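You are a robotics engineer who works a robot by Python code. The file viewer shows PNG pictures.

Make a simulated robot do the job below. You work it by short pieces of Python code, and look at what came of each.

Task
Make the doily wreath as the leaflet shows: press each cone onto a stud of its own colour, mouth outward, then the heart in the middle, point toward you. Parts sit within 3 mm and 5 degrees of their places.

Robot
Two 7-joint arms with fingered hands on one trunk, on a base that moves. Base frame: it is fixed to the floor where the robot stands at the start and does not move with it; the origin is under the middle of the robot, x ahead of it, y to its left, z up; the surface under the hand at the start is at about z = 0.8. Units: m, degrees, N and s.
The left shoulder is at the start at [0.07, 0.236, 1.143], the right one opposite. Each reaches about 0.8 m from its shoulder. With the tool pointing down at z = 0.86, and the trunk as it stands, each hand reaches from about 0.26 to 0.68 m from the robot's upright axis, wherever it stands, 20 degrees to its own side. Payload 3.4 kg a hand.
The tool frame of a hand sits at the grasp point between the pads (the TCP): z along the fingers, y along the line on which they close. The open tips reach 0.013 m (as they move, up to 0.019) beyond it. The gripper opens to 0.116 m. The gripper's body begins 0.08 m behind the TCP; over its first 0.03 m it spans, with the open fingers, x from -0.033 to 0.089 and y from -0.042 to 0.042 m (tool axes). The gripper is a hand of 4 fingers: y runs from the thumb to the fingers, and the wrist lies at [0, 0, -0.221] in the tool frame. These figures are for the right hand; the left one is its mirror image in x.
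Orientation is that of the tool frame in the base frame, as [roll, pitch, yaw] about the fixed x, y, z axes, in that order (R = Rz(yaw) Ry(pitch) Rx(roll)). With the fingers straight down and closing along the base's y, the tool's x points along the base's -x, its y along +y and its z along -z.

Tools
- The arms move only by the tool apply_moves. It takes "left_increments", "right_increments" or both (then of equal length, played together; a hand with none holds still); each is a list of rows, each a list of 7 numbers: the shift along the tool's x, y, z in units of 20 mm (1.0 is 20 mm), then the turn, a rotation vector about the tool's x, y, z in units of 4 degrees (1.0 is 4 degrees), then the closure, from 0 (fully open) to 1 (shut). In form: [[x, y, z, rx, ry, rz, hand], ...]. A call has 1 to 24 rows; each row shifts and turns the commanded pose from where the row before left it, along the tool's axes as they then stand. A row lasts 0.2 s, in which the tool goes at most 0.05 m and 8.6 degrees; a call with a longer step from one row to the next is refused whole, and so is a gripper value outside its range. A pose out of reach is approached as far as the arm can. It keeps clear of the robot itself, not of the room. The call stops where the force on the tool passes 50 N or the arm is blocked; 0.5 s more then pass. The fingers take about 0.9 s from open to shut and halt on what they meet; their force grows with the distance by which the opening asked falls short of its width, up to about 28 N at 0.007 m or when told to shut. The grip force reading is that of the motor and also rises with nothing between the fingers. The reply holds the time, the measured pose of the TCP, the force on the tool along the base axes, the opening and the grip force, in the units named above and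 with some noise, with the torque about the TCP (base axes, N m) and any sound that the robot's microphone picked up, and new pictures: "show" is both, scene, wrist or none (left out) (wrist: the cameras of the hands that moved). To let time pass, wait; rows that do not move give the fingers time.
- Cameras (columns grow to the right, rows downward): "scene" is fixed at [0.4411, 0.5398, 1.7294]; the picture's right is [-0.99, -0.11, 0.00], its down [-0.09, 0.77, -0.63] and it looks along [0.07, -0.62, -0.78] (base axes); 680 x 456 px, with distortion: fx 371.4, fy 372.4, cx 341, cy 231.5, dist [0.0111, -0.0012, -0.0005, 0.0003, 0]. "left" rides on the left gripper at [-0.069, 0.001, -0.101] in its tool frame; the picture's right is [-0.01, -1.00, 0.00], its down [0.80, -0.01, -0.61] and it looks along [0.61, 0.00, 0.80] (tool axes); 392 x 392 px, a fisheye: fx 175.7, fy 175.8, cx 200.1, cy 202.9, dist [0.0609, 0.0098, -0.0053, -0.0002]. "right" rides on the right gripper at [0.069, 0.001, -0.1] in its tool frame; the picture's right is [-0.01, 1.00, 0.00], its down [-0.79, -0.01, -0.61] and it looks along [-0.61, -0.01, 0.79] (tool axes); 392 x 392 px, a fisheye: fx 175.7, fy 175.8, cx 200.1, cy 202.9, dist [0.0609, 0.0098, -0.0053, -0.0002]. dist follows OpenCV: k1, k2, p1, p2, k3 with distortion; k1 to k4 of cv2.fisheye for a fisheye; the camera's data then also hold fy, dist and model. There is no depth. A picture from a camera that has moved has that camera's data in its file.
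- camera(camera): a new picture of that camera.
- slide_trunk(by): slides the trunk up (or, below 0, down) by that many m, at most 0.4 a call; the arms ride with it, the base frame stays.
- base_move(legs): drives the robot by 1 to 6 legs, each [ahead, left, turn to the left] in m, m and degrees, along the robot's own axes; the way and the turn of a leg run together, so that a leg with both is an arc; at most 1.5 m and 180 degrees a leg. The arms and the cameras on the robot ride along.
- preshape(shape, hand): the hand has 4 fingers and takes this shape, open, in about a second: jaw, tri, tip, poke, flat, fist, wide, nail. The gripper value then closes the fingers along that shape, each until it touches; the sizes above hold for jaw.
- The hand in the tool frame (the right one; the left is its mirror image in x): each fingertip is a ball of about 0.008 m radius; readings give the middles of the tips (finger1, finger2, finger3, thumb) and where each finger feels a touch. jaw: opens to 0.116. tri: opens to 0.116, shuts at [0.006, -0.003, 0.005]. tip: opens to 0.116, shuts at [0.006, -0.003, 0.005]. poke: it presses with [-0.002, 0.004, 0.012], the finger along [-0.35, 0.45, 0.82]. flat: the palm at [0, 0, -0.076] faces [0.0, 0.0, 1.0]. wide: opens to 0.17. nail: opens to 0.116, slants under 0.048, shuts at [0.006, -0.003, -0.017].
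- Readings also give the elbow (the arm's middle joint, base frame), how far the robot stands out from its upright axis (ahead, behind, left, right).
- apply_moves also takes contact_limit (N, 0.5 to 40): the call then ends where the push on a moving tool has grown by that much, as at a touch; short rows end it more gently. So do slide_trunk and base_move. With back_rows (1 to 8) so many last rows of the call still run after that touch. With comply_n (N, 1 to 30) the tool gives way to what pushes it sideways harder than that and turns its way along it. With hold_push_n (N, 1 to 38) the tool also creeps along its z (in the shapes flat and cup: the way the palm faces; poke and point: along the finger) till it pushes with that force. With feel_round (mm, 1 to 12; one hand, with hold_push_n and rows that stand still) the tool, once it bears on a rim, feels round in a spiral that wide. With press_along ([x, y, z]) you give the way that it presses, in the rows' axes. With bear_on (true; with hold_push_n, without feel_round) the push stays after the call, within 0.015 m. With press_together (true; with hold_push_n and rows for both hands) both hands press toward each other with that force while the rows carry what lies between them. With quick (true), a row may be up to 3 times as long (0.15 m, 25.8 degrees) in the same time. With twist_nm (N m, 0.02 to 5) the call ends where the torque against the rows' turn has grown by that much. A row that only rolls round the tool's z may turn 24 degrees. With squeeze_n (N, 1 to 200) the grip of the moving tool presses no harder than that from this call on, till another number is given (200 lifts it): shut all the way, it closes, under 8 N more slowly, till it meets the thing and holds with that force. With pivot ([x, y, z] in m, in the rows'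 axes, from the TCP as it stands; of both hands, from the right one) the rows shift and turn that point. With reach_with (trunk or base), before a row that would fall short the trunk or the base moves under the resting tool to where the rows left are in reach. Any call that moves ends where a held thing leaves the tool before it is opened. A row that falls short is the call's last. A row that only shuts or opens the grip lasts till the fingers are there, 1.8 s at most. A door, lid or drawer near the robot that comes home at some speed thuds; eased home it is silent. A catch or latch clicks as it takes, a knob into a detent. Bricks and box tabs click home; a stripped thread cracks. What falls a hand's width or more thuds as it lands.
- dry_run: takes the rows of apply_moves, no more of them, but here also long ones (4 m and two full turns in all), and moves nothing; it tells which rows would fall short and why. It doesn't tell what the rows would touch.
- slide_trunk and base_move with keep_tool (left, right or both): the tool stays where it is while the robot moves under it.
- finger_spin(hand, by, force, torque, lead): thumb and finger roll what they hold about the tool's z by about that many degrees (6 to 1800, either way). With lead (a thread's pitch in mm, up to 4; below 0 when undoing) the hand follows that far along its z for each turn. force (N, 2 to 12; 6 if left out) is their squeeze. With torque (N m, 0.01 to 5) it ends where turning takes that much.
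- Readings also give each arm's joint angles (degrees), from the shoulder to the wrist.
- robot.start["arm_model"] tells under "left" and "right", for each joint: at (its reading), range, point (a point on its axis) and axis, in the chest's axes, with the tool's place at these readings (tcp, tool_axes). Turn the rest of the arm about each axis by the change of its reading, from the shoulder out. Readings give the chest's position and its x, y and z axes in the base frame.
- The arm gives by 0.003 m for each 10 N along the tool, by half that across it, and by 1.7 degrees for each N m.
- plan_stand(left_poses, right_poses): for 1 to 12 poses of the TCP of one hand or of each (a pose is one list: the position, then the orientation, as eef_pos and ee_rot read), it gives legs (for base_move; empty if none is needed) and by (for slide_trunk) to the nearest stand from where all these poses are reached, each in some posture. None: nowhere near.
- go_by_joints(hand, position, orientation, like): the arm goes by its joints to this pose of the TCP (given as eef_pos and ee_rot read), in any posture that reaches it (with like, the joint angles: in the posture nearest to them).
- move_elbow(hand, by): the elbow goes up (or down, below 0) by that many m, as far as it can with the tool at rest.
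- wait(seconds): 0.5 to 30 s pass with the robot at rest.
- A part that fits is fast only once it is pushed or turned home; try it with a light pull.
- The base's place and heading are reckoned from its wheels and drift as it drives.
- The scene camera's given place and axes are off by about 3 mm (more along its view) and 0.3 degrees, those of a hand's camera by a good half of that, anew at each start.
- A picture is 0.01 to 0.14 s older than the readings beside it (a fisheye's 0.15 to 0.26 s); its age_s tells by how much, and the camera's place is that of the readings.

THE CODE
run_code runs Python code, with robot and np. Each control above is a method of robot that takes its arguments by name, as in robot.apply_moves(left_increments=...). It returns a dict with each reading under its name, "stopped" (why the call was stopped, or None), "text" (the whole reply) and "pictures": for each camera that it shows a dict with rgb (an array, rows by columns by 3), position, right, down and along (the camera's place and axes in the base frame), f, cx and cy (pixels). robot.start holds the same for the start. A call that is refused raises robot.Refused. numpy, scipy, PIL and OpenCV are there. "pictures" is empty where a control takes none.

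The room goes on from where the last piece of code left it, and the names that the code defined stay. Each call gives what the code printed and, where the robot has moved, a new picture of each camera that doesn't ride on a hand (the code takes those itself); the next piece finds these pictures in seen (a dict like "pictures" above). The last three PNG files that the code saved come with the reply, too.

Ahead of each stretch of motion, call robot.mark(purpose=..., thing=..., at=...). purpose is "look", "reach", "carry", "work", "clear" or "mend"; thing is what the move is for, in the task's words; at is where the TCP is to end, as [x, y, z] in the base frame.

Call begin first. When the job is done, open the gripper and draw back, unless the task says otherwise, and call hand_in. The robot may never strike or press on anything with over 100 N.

Request:
begin()

```text
The code runs in /workdir/runs/start0.
time: 0.0
left_eef_pos: [0.4394, 0.0677, 1.0743]
left_ee_rot: [179.9, -0.2, 179.9]
left_contact_force: [0.6, -0.8, -0.3]
left_ft_torque: [0.01, -0.04, 0.0]
left_finger_gap: 0.1159
left_grip_force: 0.1
left_shape: jaw
left_fingertips: [[-0.019, 0.0664, 0.0056], [0.0187, 0.0658, 0.0046], [0.0196, -0.0664, 0.0048], [-0.0192, -0.066, 0.0049]]
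left_joint angles: [92.0, 23.9, -65.3, 95.7, -85.3, 115.2, -16.7]
left_elbow: [0.329, 0.3229, 1.165]
right_eef_pos: [0.4471, -0.3236, 1.1125]
right_ee_rot: [179.9, -0.2, -180.0]
right_contact_force: [0.3, 0.1, -0.4]
right_ft_torque: [-0.01, 0.01, 0.0]
right_finger_gap: 0.1159
right_grip_force: 0.1
right_shape: jaw
right_fingertips: [[0.019, 0.0661, 0.005], [-0.0191, 0.066, 0.0058], [-0.0187, -0.0662, 0.0056], [0.0193, -0.0657, 0.0049]]
right_joint angles: [110.5, 62.5, -81.4, 96.1, 103.2, -115.3, -52.7]
right_elbow: [0.2114, -0.467, 1.2023]
trunk travel left (down, up): [-0.65, 0.29]
robot x, y, heading: [0.0007, -0.0018, -0.2]
stands out: [0.535, 0.263, 0.393, 0.533]
chest position: [0.0042, -0.0014, 1.1436]
chest axes: [[1.0, 0.0, -0.0028], [0.0, 1.0, 0.0009], [0.0028, -0.0009, 1.0]]
at 0 s; pictures: scene
```

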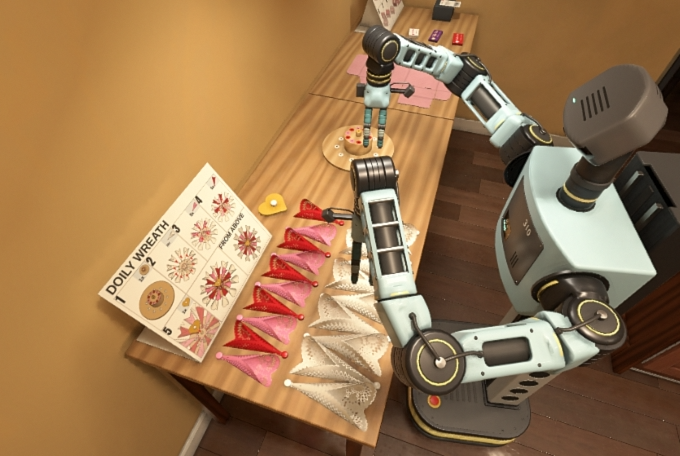

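```python
from PIL import Image
import cv2
print(robot.start.keys())
P={}
for c in ['scene','left','right']:
    r=robot.camera(camera=c)
    p=r['pictures'][c]; P[c]=p
    print(c,{k:v for k,v in p.items() if k!='rgb'})
    im=Image.fromarray(p['rgb'])
    s=2 if c=='scene' else 3
    im.resize((im.width*s,im.height*s),Image.LANCZOS).save(f'{c}0.png')
print(robot.start['arm_model'])
```

```text
dict_keys(['stopped', 'text', 'time', 'left_eef_pos', 'left_ee_rot', 'left_contact_force', 'left_ft_torque', 'left_finger_gap', 'left_grip_force', 'left_shape', 'left_fingertips', 'left_joint angles', 'left_elbow', 'right_eef_pos', 'right_ee_rot', 'right_contact_force', 'right_ft_torque', 'right_finger_gap', 'right_grip_force', 'right_shape', 'right_fingertips', 'right_joint angles', 'right_elbow', 'trunk travel left (down, up)', 'robot x, y, heading', 'stands out', 'chest position', 'chest axes', 'pictures', 'arm_model'])
scene {'position': array([0.4411, 0.5398, 1.7294]), 'right': array([-0.9934, -0.1149,  0.    ]), 'down': array([-0.0896,  0.7743, -0.6265]), 'along': array([ 0.072 , -0.6223, -0.7795]), 'f': 371.4, 'cx': 341.0, 'cy': 231.5, 'fy': 372.4, 'dist': array([ 0.0111, -0.0012, -0.0005,  0.0003,  0.    ]), 'model': 'radial', 'age_s': 0.044}
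left {'position': array([0.5087, 0.0696, 1.1732]), 'right': array([ 0.0086, -1.    , -0.0021]), 'down': array([-0.7938, -0.0081,  0.6082]), 'along': array([-0.6082, -0.0036, -0.7938]), 'f': 175.7, 'cx': 200.1, 'cy': 202.9, 'fy': 175.8, 'dist': array([ 0.0609,  0.0098, -0.0053, -0.0002]), 'model': 'fisheye', 'age_s': 0.194}
right {'position': array([ 0.3785, -0.3225,  1.2136]), 'right': array([ 1.e-02,  1.e+00, -1.e-04]), 'down': array([ 0.7955, -0.0078,  0.6058]), 'along': array([ 0.6058, -0.0061, -0.7955]), 'f': 175.7, 'cx': 200.1, 'cy': 202.9, 'fy': 175.8, 'dist': array([ 0.0609,  0.0098, -0.0053, -0.0002]), 'model': 'fisheye', 'age_s': 0.209}
{'left': {'at': [92.02, 23.9, -65.26, 95.73, -85.34, 115.17, -16.74], 'range': [[-66.0, 170.0], [-23.0, 147.0], [-147.0, 147.0], [2.0, 144.0], [-164.0, 164.0], [-115.0, 115.0], [-172.0, 172.0]], 'point': [[0.0668, 0.1703, 0.0001], [0.0668, 0.2372, 0.0001], [0.1417, 0.2704, 0.0029], [0.3267, 0.3242, 0.0219], [0.3789, 0.2492, 0.0656], [0.4323, 0.0704, 0.1538], [0.4326, 0.0704, 0.0988]], 'axis': [[0.0, -1.0, 0.0009], [-0.0381, 0.0009, 0.9993], [-0.9136, -0.4052, -0.0345], [0.2041, -0.3834, -0.9008], [-0.2587, 0.8663, -0.4273], [0.9576, 0.2881, 0.0042], [-0.0047, 0.001, 1.0]], 'slides': [False, False, False, False, False, False, False], 'tcp': [0.4333, 0.0702, -0.0676], 'tool_axes': [[-1.0, 0.0, -0.0047], [0.0, 1.0, -0.001], [0.0047, -0.001, -1.0]]}, 'right': {'at': [110.48, 62.47, -81.35, 96.08, 103.25, -115.26, -52.67], 'range': [[-66.0, 170.0], [-23.0, 147.0], [-147.0, 147.0], [2.0, 144.0], [-164.0, 164.0], [-115.0, 115.0], [-172.0, 172.0]], 'point': [[0.0668, -0.1681, 0.0004], [0.0668, -0.235, 0.0005], [0.1022, -0.3078, 0.0139], [0.207, -0.4644, 0.0582], [0.2914, -0.435, 0.1059], [0.4394, -0.3218, 0.1946], [0.4397, -0.3218, 0.1396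]], 'axis': [[0.0, -1.0, 0.0009], [0.3526, -0.0009, -0.9358], [0.4325, -0.8866, 0.1638], [-0.4733, -0.0687, 0.8782], [0.7173, 0.5487, 0.4295], [0.6063, -0.7953, 0.0036], [0.0046, -0.001, -1.0]], 'slides': [False, False, False, False, False, False, False], 'tcp': [0.4404, -0.322, -0.0269], 'tool_axes': [[-1.0, 0.0001, -0.0046], [0.0001, 1.0, -0.001], [0.0046, -0.001, -1.0]]}}
at 0 s; pictures: scene0.png, left0.png, right0.png
```

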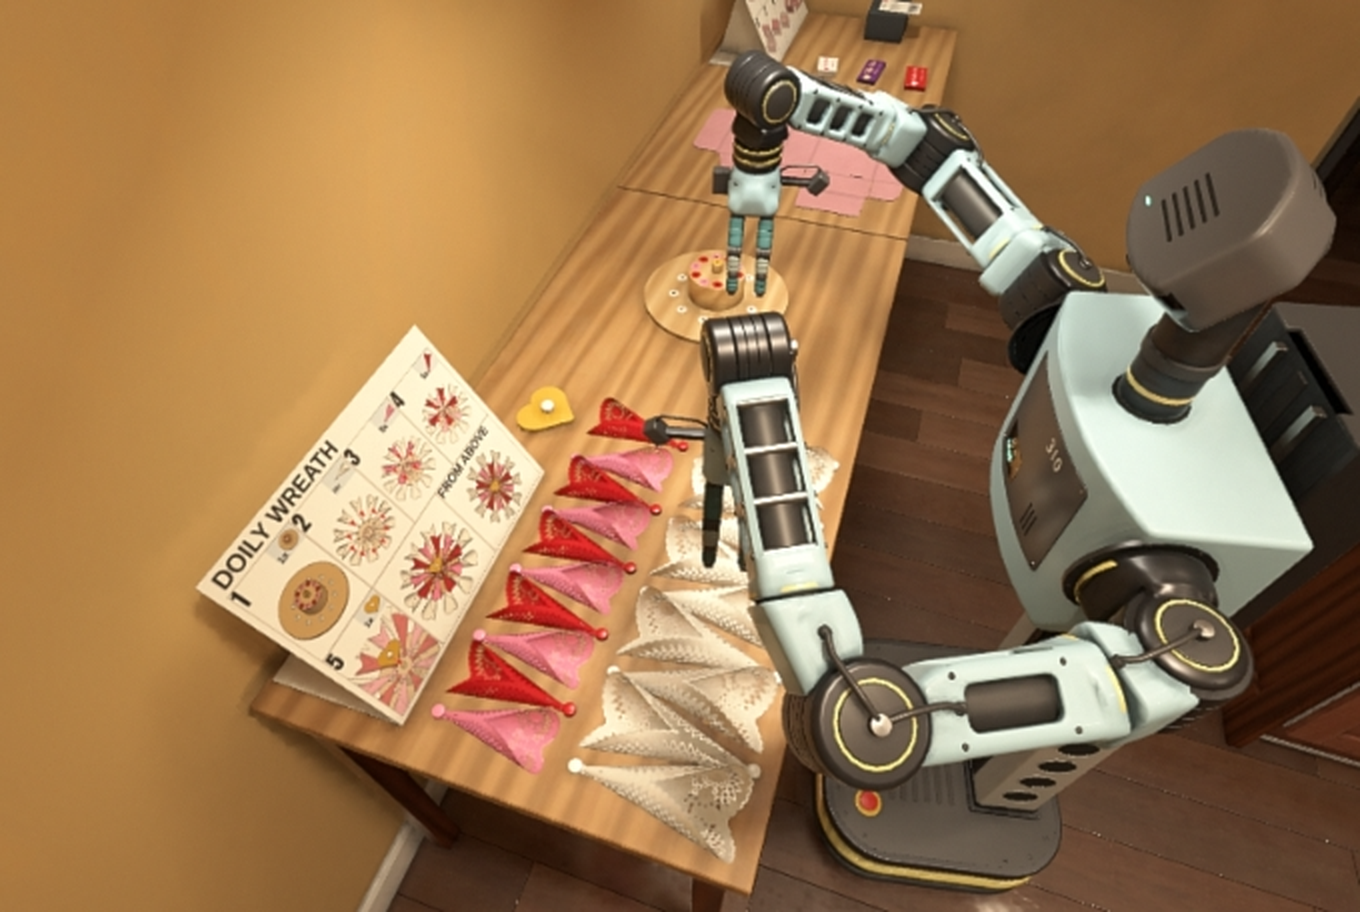

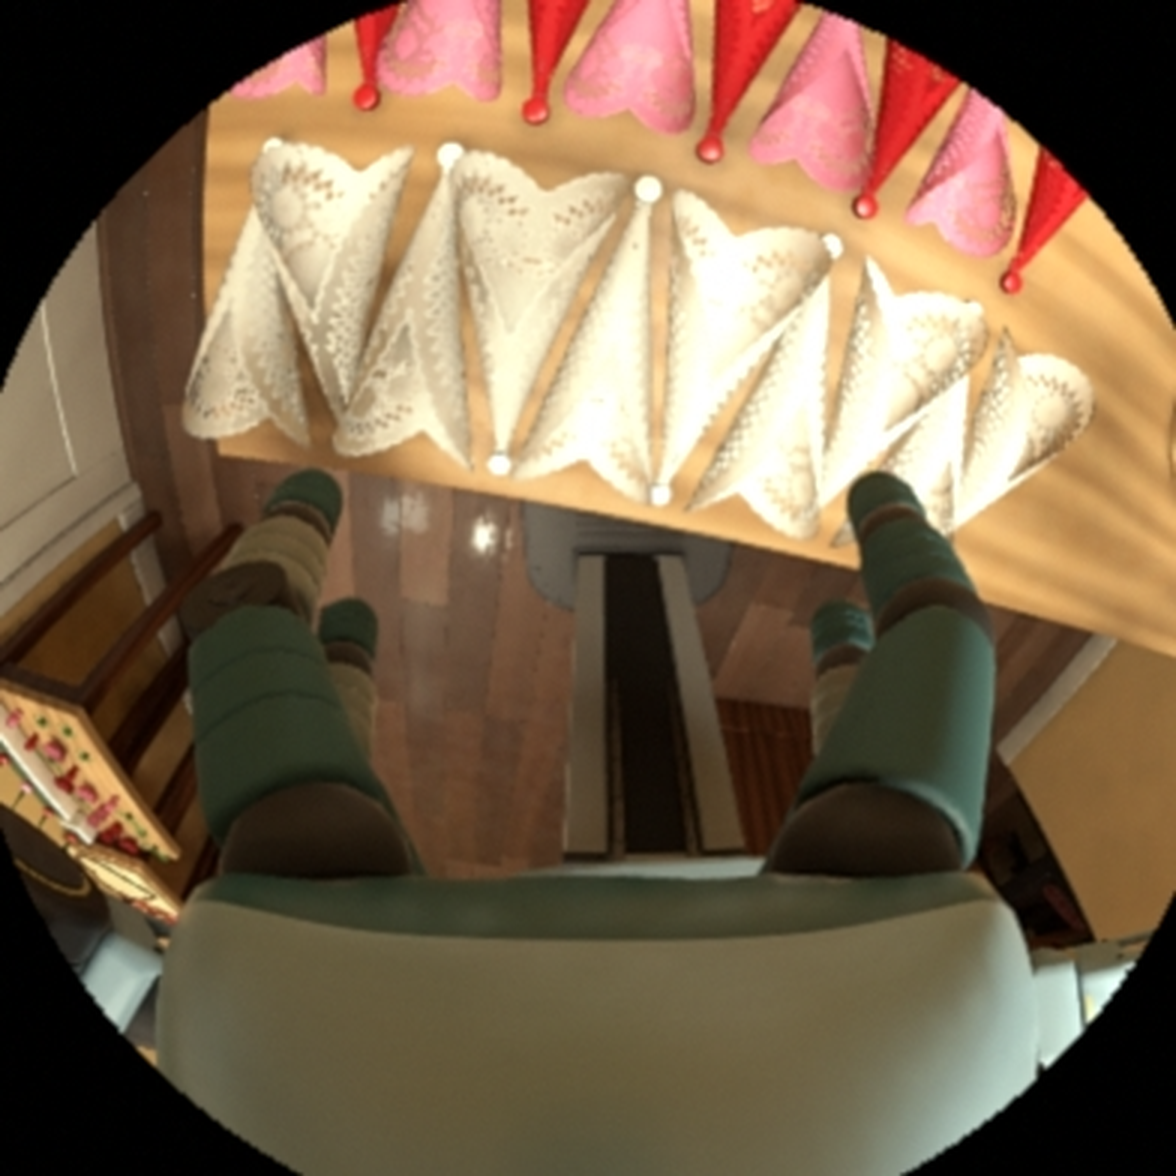

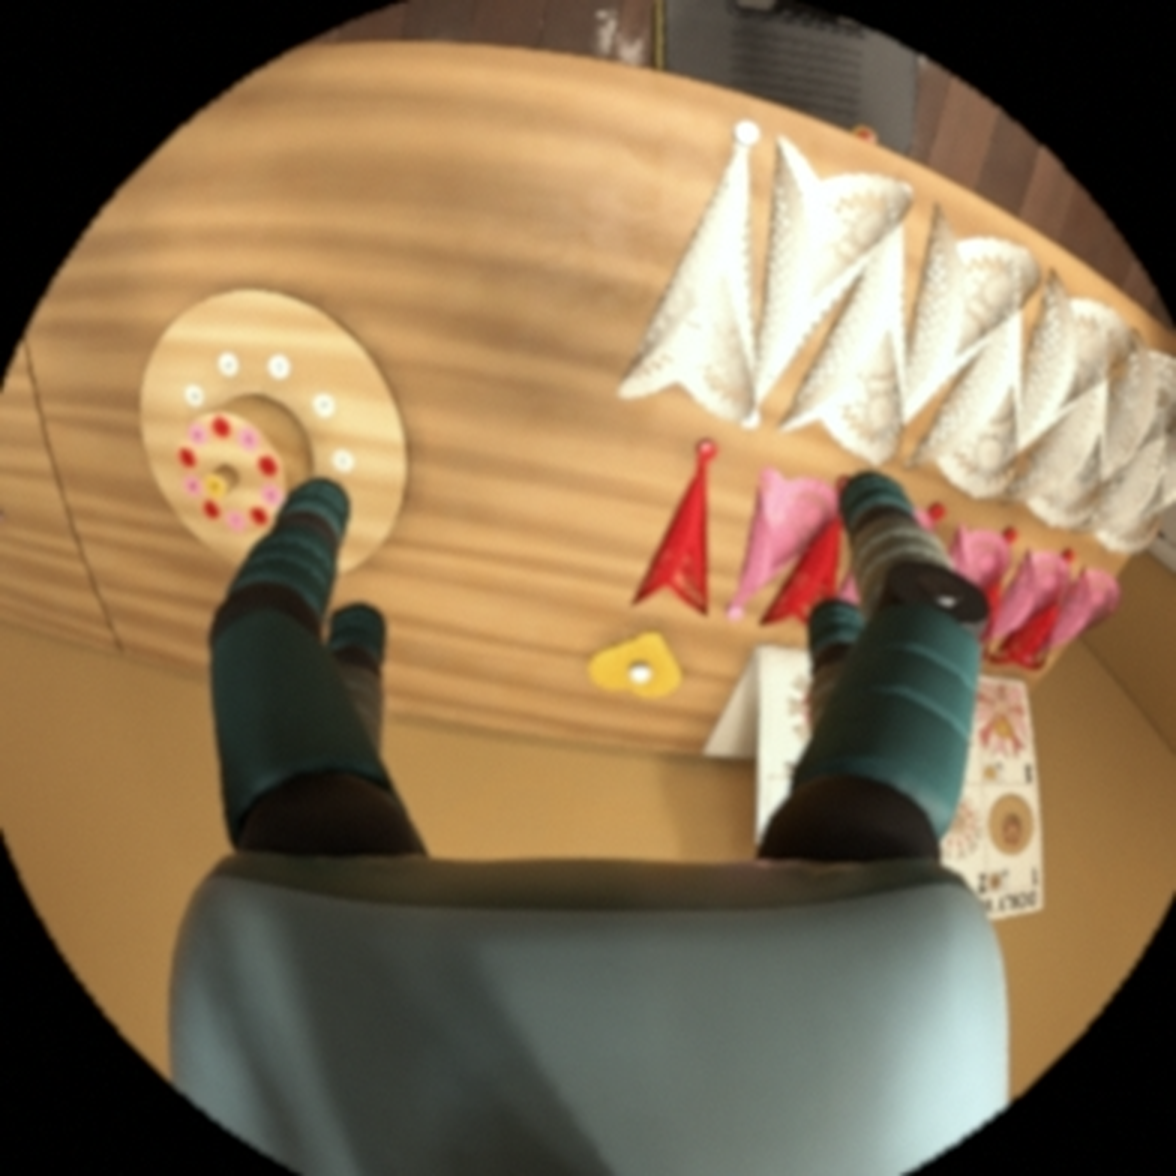

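```python
from scipy.spatial.transform import Rotation as Rot
def avg(cam,n=8):
    ims=[]
    for i in range(n):
        p=robot.camera(camera=cam)['pictures'][cam]
        ims.append(p['rgb'].astype(np.float32))
    p=dict(p); p['rgb']=np.mean(ims,0)
    return p
def KD(p):
    K=np.array([[p['f'],0,p['cx']],[0,p['fy'],p['cy']],[0,0,1.]])
    return K,np.array(p['dist'],float)
def camR(p):
    M=np.array([p['right'],p['down'],p['along']],float)
    U,S,Vt=np.linalg.svd(M); return U@Vt   # world->cam
def proj(p,X):
    X=np.atleast_2d(np.array(X,float))
    Xc=(X-p['position'])@camR(p).T
    K,D=KD(p)
    if p['model']=='fisheye':
        r=np.hypot(Xc[:,0],Xc[:,1]); th=np.arctan2(r,Xc[:,2])
        td=th*(1+D[0]*th**2+D[1]*th**4+D[2]*th**6+D[3]*th**8)
        s=td/np.maximum(r,1e-12)
        return np.c_[K[0,0]*Xc[:,0]*s+K[0,2],K[1,1]*Xc[:,1]*s+K[1,2]]
    x=Xc[:,0]/Xc[:,2];y=Xc[:,1]/Xc[:,2];r2=x*x+y*y
    k=1+D[0]*r2+D[1]*r2**2+D[4]*r2**3
    xd=x*k+2*D[2]*x*y+D[3]*(r2+2*x*x); yd=y*k+D[2]*(r2+2*y*y)+2*D[3]*x*y
    return np.c_[K[0,0]*xd+K[0,2],K[1,1]*yd+K[1,2]]
def ray(p,uv):
    uv=np.atleast_2d(np.array(uv,float))
    K,D=KD(p)
    if p['model']=='fisheye':
        x=(uv[:,0]-K[0,2])/K[0,0];y=(uv[:,1]-K[1,2])/K[1,1]
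        td=np.hypot(x,y); th=td.copy()
        for i in range(20):
            f=th*(1+D[0]*th**2+D[1]*th**4+D[2]*th**6+D[3]*th**8)-td
            df=1+3*D[0]*th**2+5*D[1]*th**4+7*D[2]*th**6+9*D[3]*th**8
            th-=f/df
        s=np.sin(th)/np.maximum(td,1e-12)
        d=np.c_[x*s,y*s,np.cos(th)]
    else:
        n=cv2.undistortPoints(uv.reshape(-1,1,2),K,D).reshape(-1,2)
        d=np.c_[n,np.ones(len(n))]; d/=np.linalg.norm(d,axis=1)[:,None]
    return d@camR(p)
def onz(p,uv,z):
    d=ray(p,uv); t=(z-p['position'][2])/d[:,2]
    return p['position']+d*t[:,None]
def tri(obs):
    A=np.zeros((3,3));b=np.zeros(3)
    for p,uv in obs:
        d=ray(p,uv)[0]; M=np.eye(3)-np.outer(d,d); A+=M;b+=M@p['position']
    X=np.linalg.solve(A,b)
    return X,[np.round(proj(p,X)[0]-np.array(uv),2) for p,uv in obs]
def crop(p,box,s,name,gam=1.0):
    a=np.clip(p['rgb'],0,255)
    if gam!=1: a=255*(a/255.)**gam
    im=Image.fromarray(a.astype(np.uint8)).crop(box)
    im=im.resize((im.width*s,im.height*s),Image.BICUBIC); im.save(name); return im
def ortho(p,x0,x1,y0,y1,z,res,name=None,grid=0.05,gam=1.0):
    # top view; up = +x, left = +y
    xs=np.arange(x1,x0,-res); ys=np.arange(y1,y0,-res)
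    X,Y=np.meshgrid(xs,ys,indexing='ij')
    uv=proj(p,np.c_[X.ravel(),Y.ravel(),np.full(X.size,z)]).astype(np.float32)
    im=cv2.remap(np.array(p['rgb'],np.float32),uv[:,0].reshape(X.shape),uv[:,1].reshape(X.shape),cv2.INTER_CUBIC)
    im=np.clip(im,0,255)
    im=(255*(im/255)**gam).astype(np.uint8).copy()
    if grid:
        for x in np.arange(np.ceil(x0/grid)*grid,x1,grid):
            r=int(round((x1-x)/res)); cv2.line(im,(0,r),(12,r),(0,255,255),1); cv2.putText(im,f'{x:.3f}',(14,r+4),0,0.4,(0,255,255),1)
            for y in np.arange(np.ceil(y0/grid)*grid,y1,grid):
                c=int(round((y1-y)/res)); cv2.drawMarker(im,(c,r),(0,160,255),cv2.MARKER_CROSS,5,1)
        for y in np.arange(np.ceil(y0/grid)*grid,y1,grid):
            c=int(round((y1-y)/res)); cv2.line(im,(c,0),(c,12),(0,255,255),1); cv2.putText(im,f'{y:.3f}',(c-18,24),0,0.4,(0,255,255),1)
    if name: Image.fromarray(im).save(name)
    return im
S0=avg('scene',12);L0=avg('left',10);R0=avg('right',10)
crop(S0,(90,155,280,370),6,'a.png')
# rectify leaflet
src=np.float32([[98.5,293.5],[207.5,162.5],[272,235.5],[201.5,362]])
W,H=1400,900
M=cv2.getPerspectiveTransform(src,np.float32([[0,0],[W,0],[W,H],[0,H]]))
Image.fromarray(np.clip(cv2.warpPerspective(S0['rgb'],M,(W,H),flags=cv2.INTER_CUBIC),0,255).astype(np.uint8)).save('b.png')
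crop(S0,(310,105,410,180),10,'c.png')
```

```text
at 0 s; pictures: a.png, b.png, c.png
```

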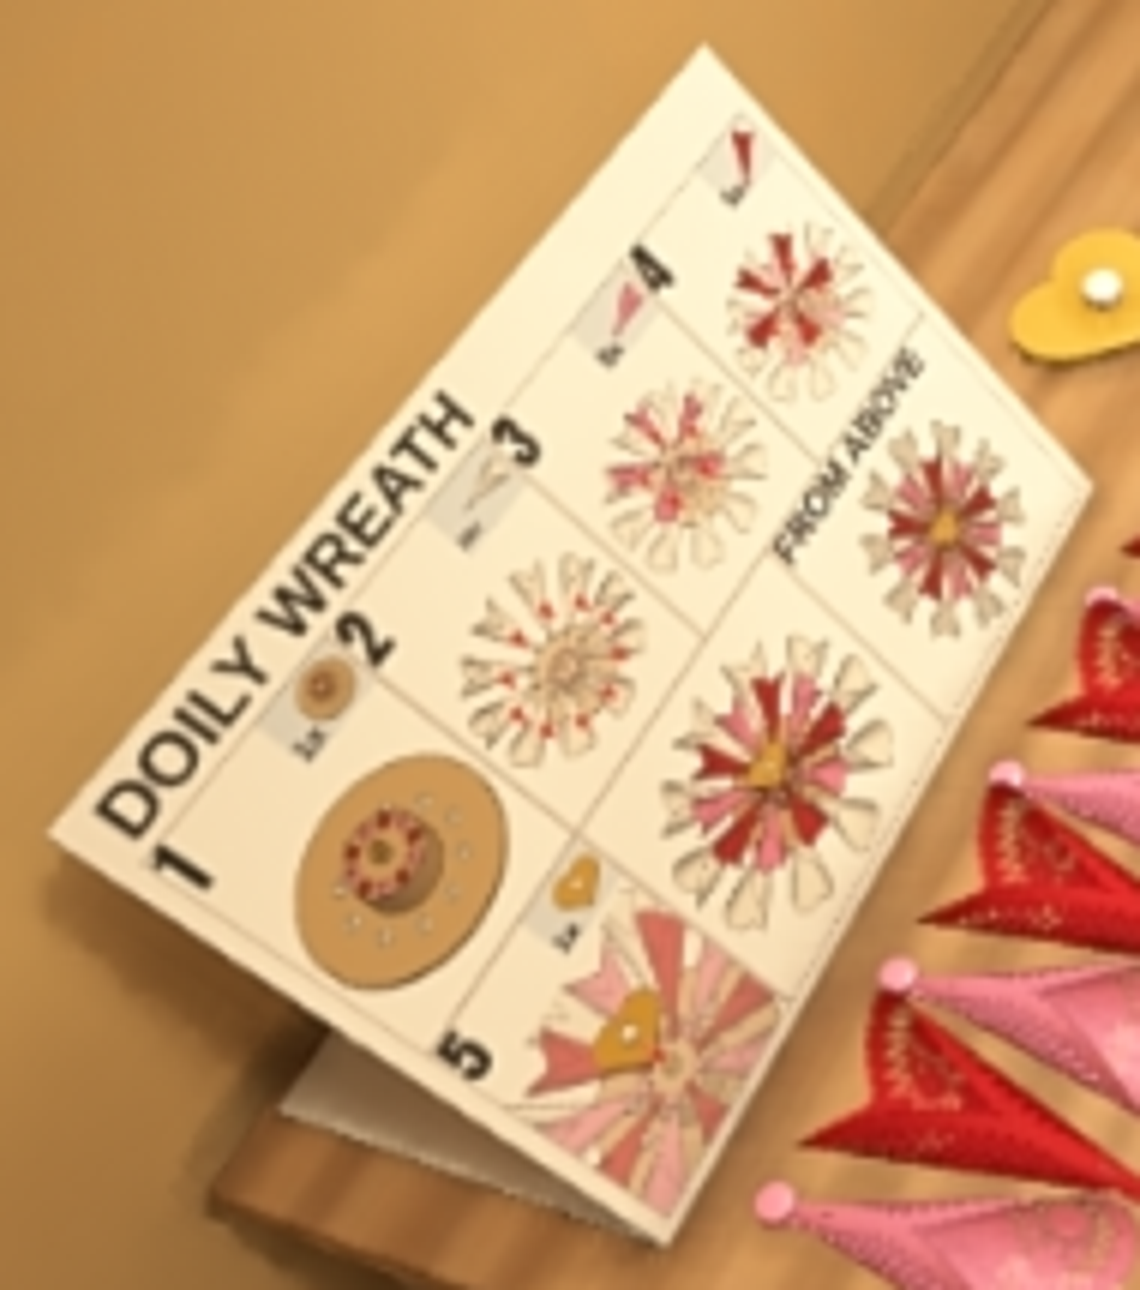

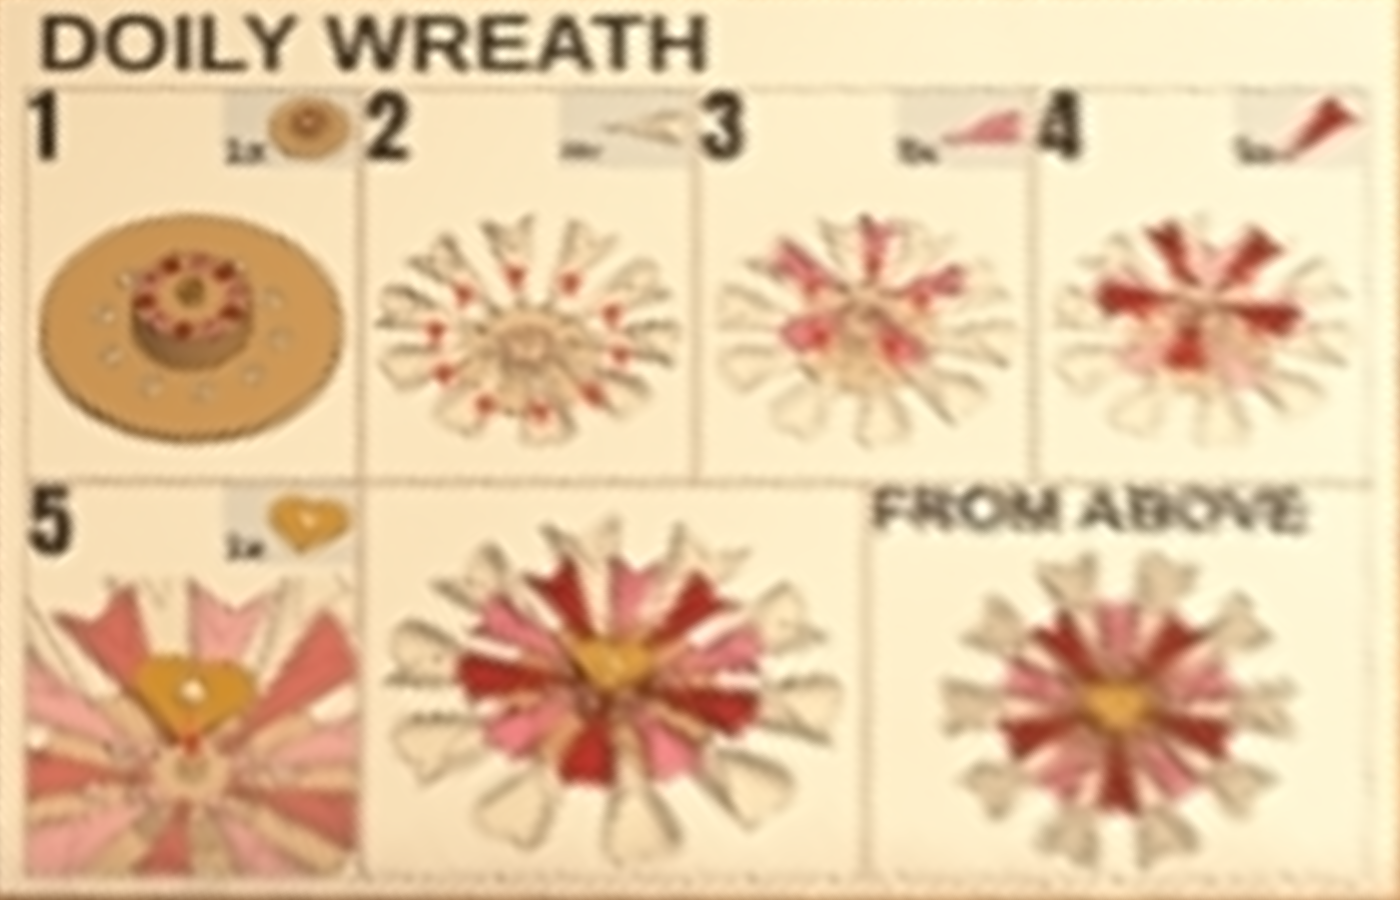

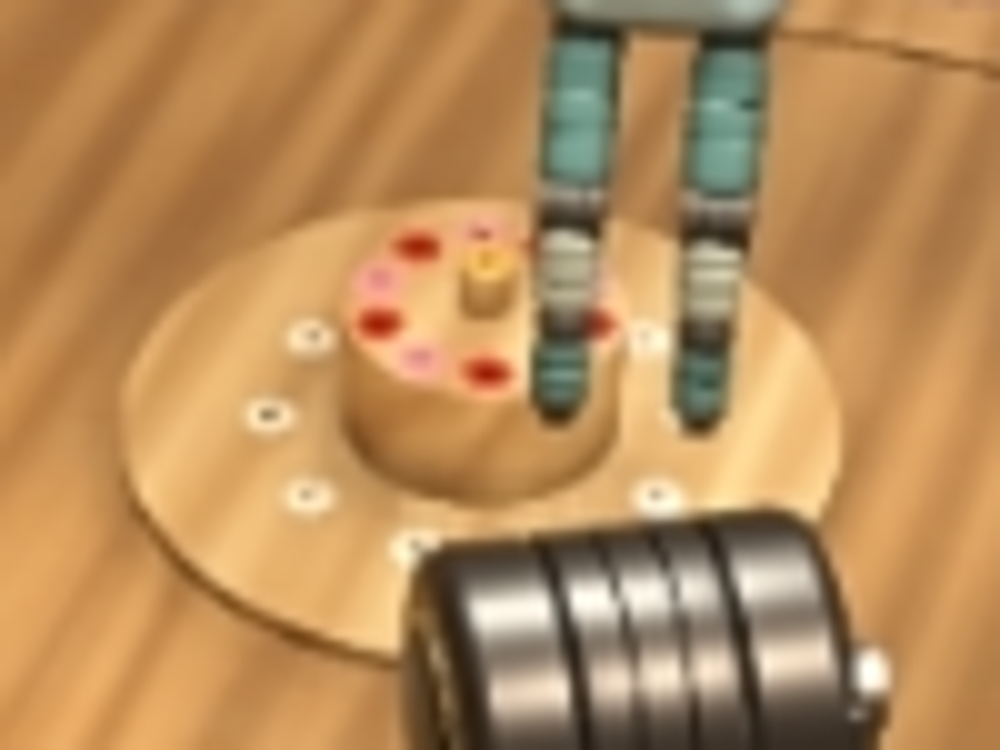

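```python
crop(S0,(205,300,405,440),7,'a.png')
crop(S0,(245,180,425,320),7,'b.png')
crop(L0,(50,0,380,200),4,'c.png',gam=1.8)
```

```text
at 0 s; pictures: a.png, b.png, c.png
```

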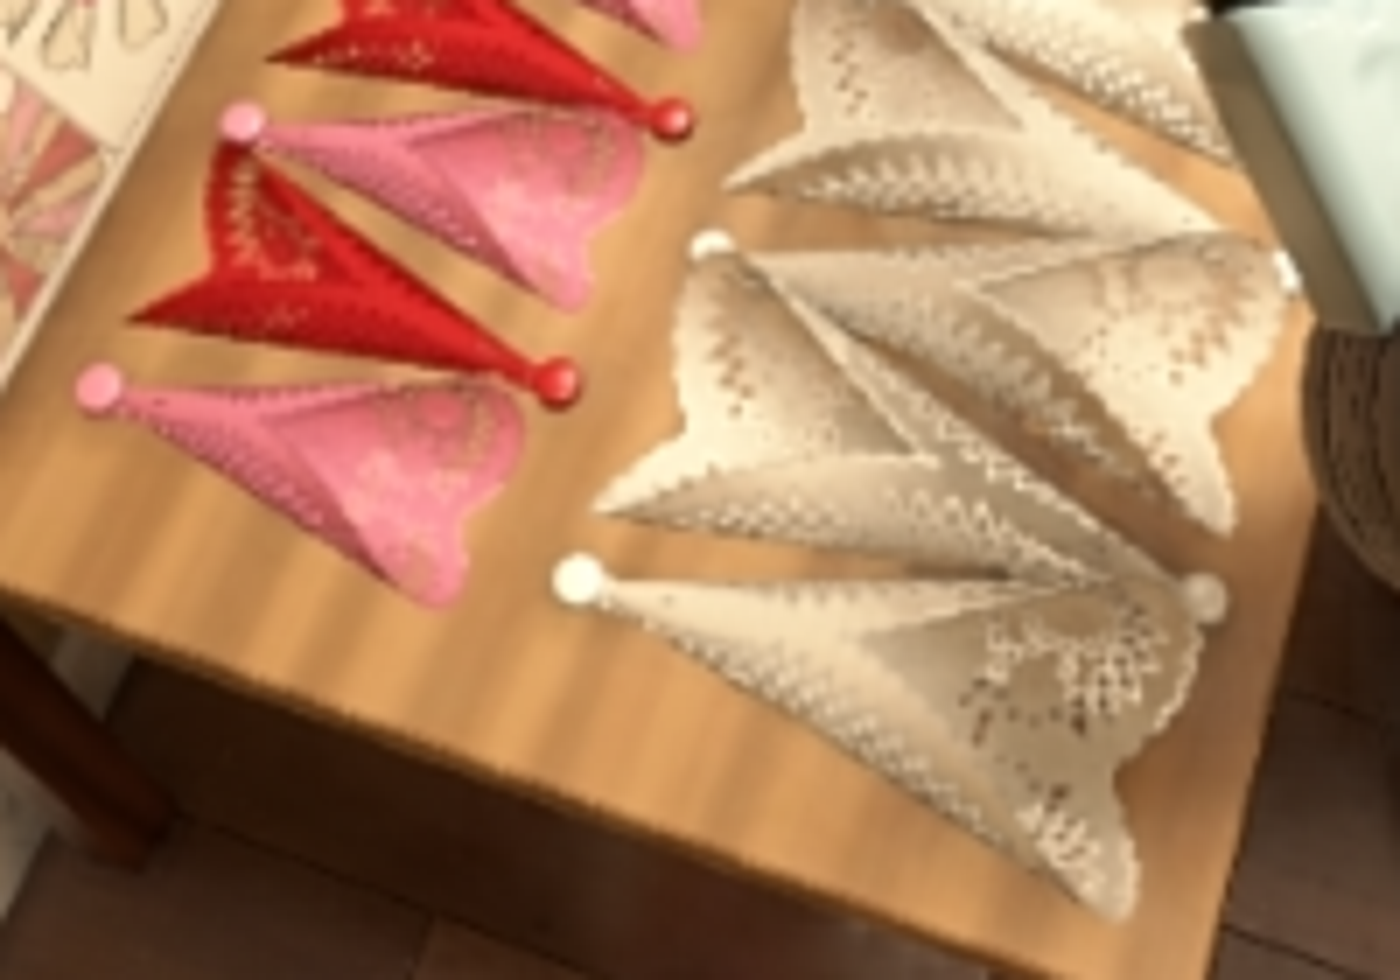

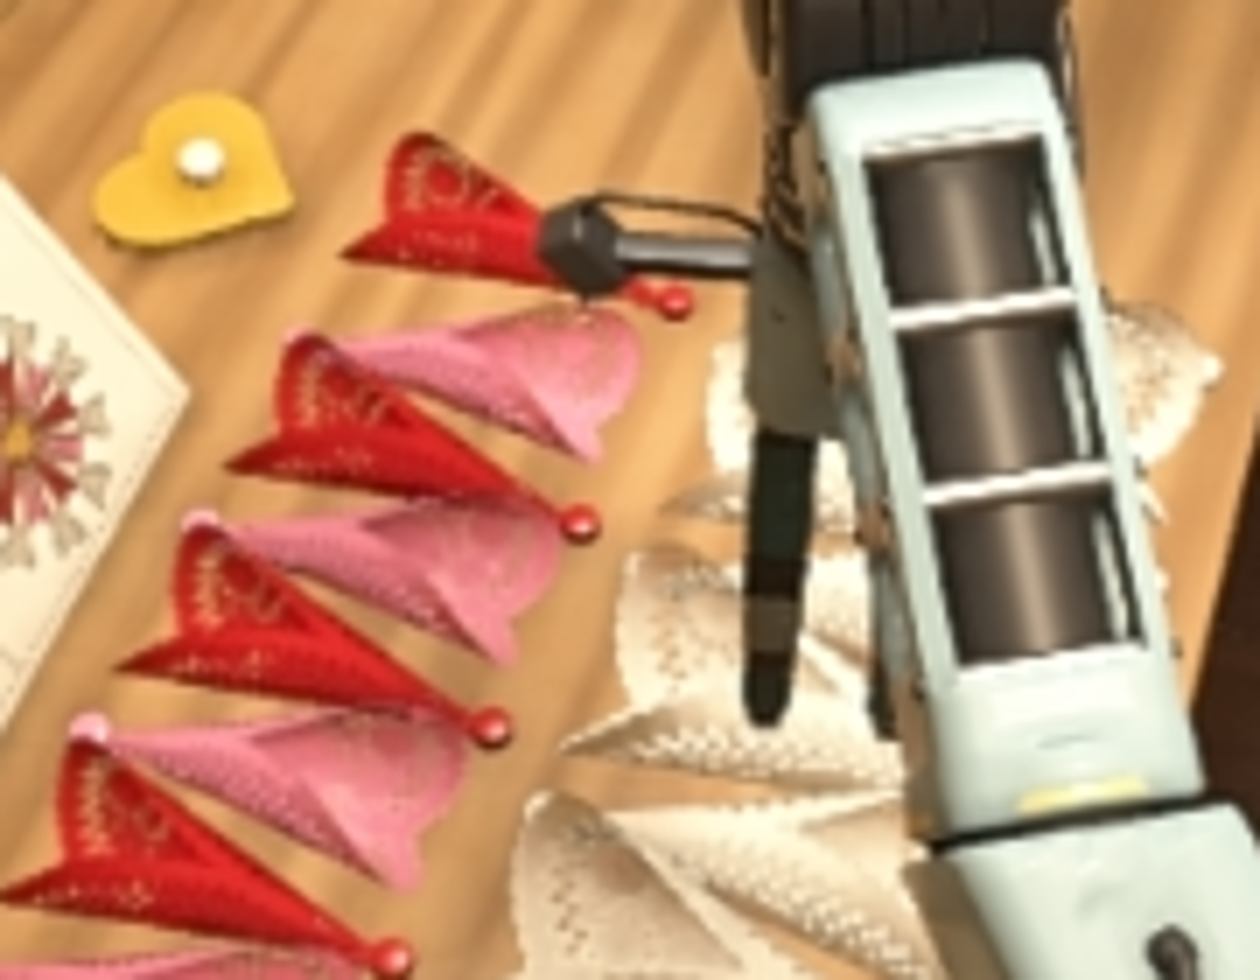

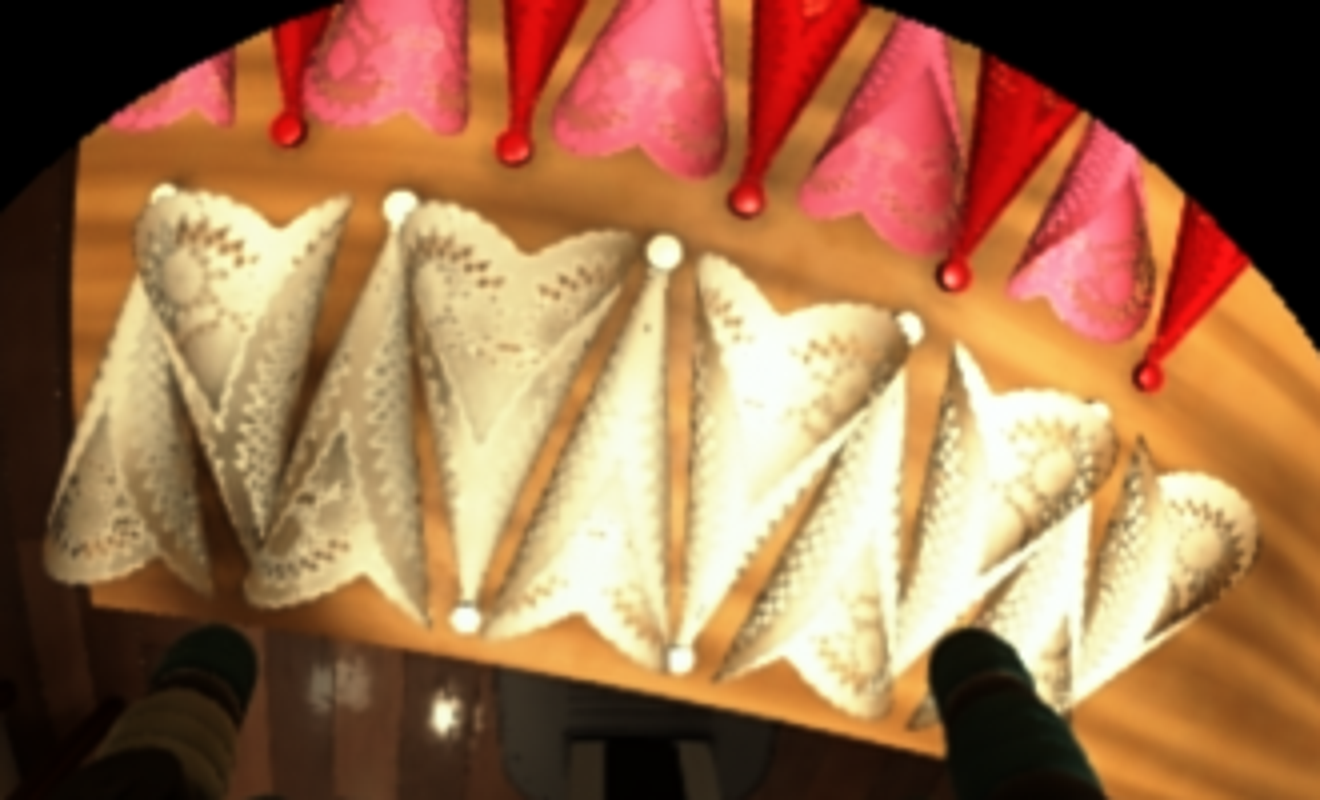

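```python
ortho(S0,0.2,0.9,-0.65,0.45,0.81,0.0008,'a.png')
ortho(R0,0.2,0.9,-0.65,0.45,0.81,0.0008,'b.png',gam=1.5)
ortho(L0,0.2,0.9,-0.65,0.45,0.81,0.0008,'c.png',gam=1.5)
print(tri([(S0,(310+48.7,105+26)),(R0,(215/3,485/3))]))
print(tri([(S0,(245+201/7,180+160/7)),(R0,(640/3,673/3))]))
print(tri([(S0,(245+674/7,180+301/7)),(R0,(706/3,450/3)),(L0,(50+1148/4,376/4))]))
print(tri([(S0,(245+579/7,180+523/7)),(L0,(50+954/4,275/4))]))
print(tri([(S0,(205+557/7,300+381/7)),(L0,(50+288/4,129/4))]))
```

```text
(array([ 0.50931792, -0.62824862,  0.87671299]), [array([0.01, 0.01]), array([-0.01,  0.01])])
(array([ 0.76413639, -0.28463946,  0.81785594]), [array([-0.1 , -0.12]), array([ 0.07, -0.16])])
(array([ 0.53042034, -0.2365898 ,  0.7990338 ]), [array([-0.14,  0.43]), array([-0.05,  0.18]), array([0.47, 0.46])])
(array([ 0.55532265, -0.09615376,  0.8161475 ]), [array([-0.16, -0.03]), array([-0.05,  0.24])])
(array([0.62139576, 0.21399152, 0.81019045]), [array([-0.05, -0.02]), array([-0.  ,  0.07])])
at 0 s; pictures: a.png, b.png, c.png
```

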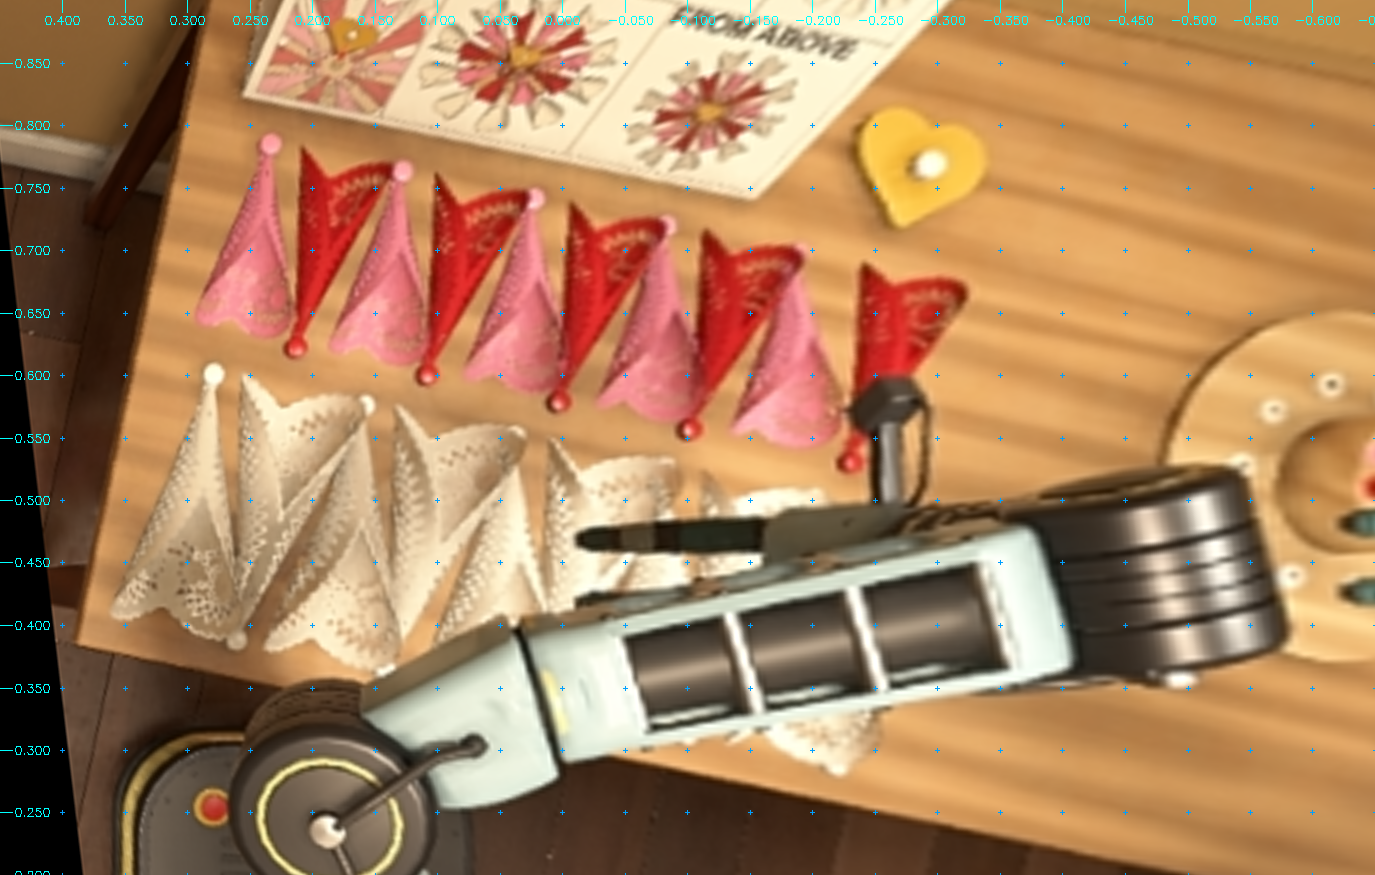

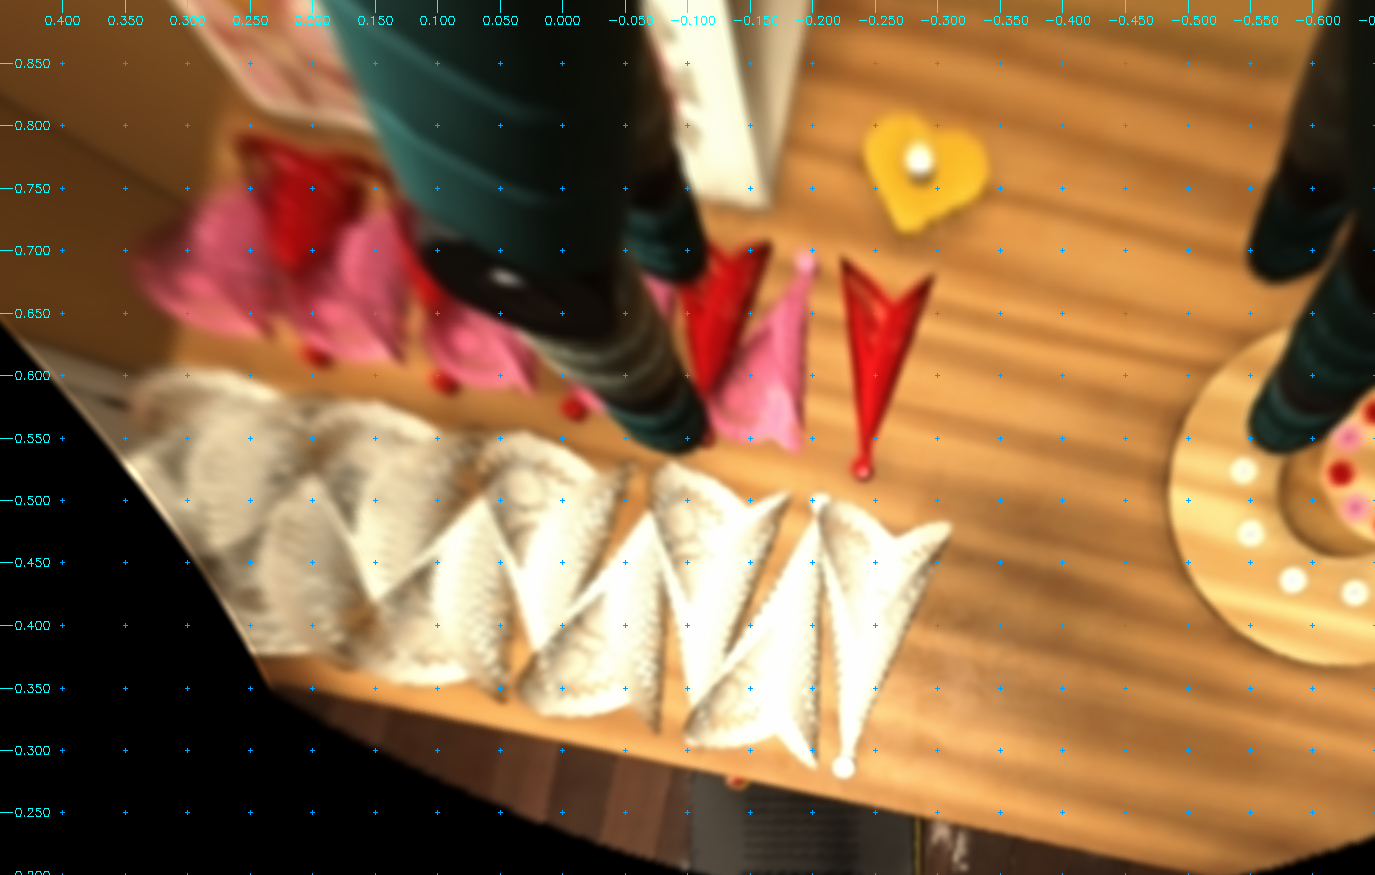

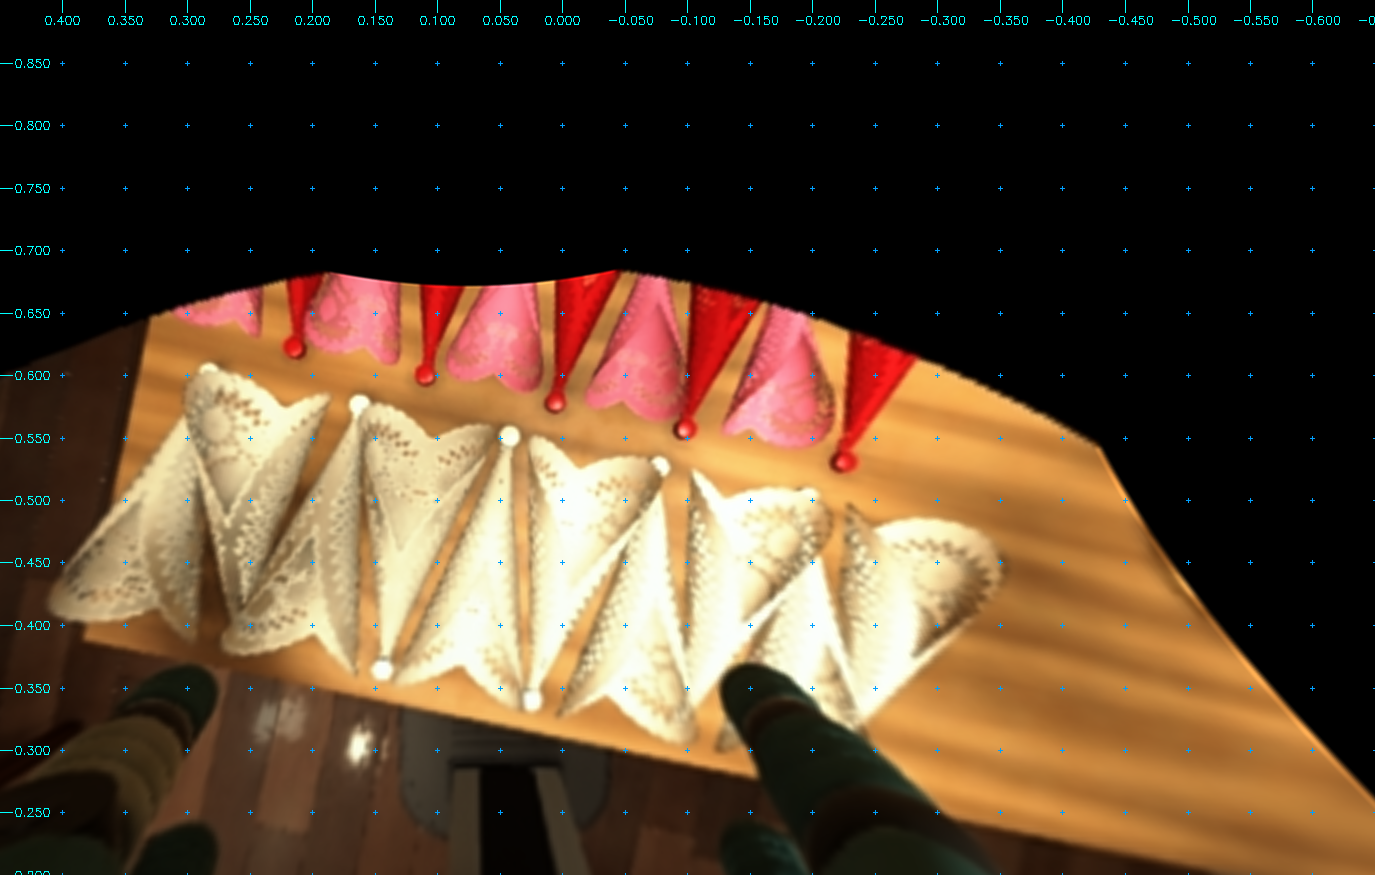

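```python
crop(R0,(35,85,150,200),9,'a.png')
crop(R0,(185,30,330,245),6,'b.png',gam=2)
ortho(S0,0.25,0.85,-0.35,0.4,0.80,0.0006,None)
crop(S0,(380,30,680,456),3,'c.png')
```

```text
at 0 s; pictures: a.png, b.png, c.png
```

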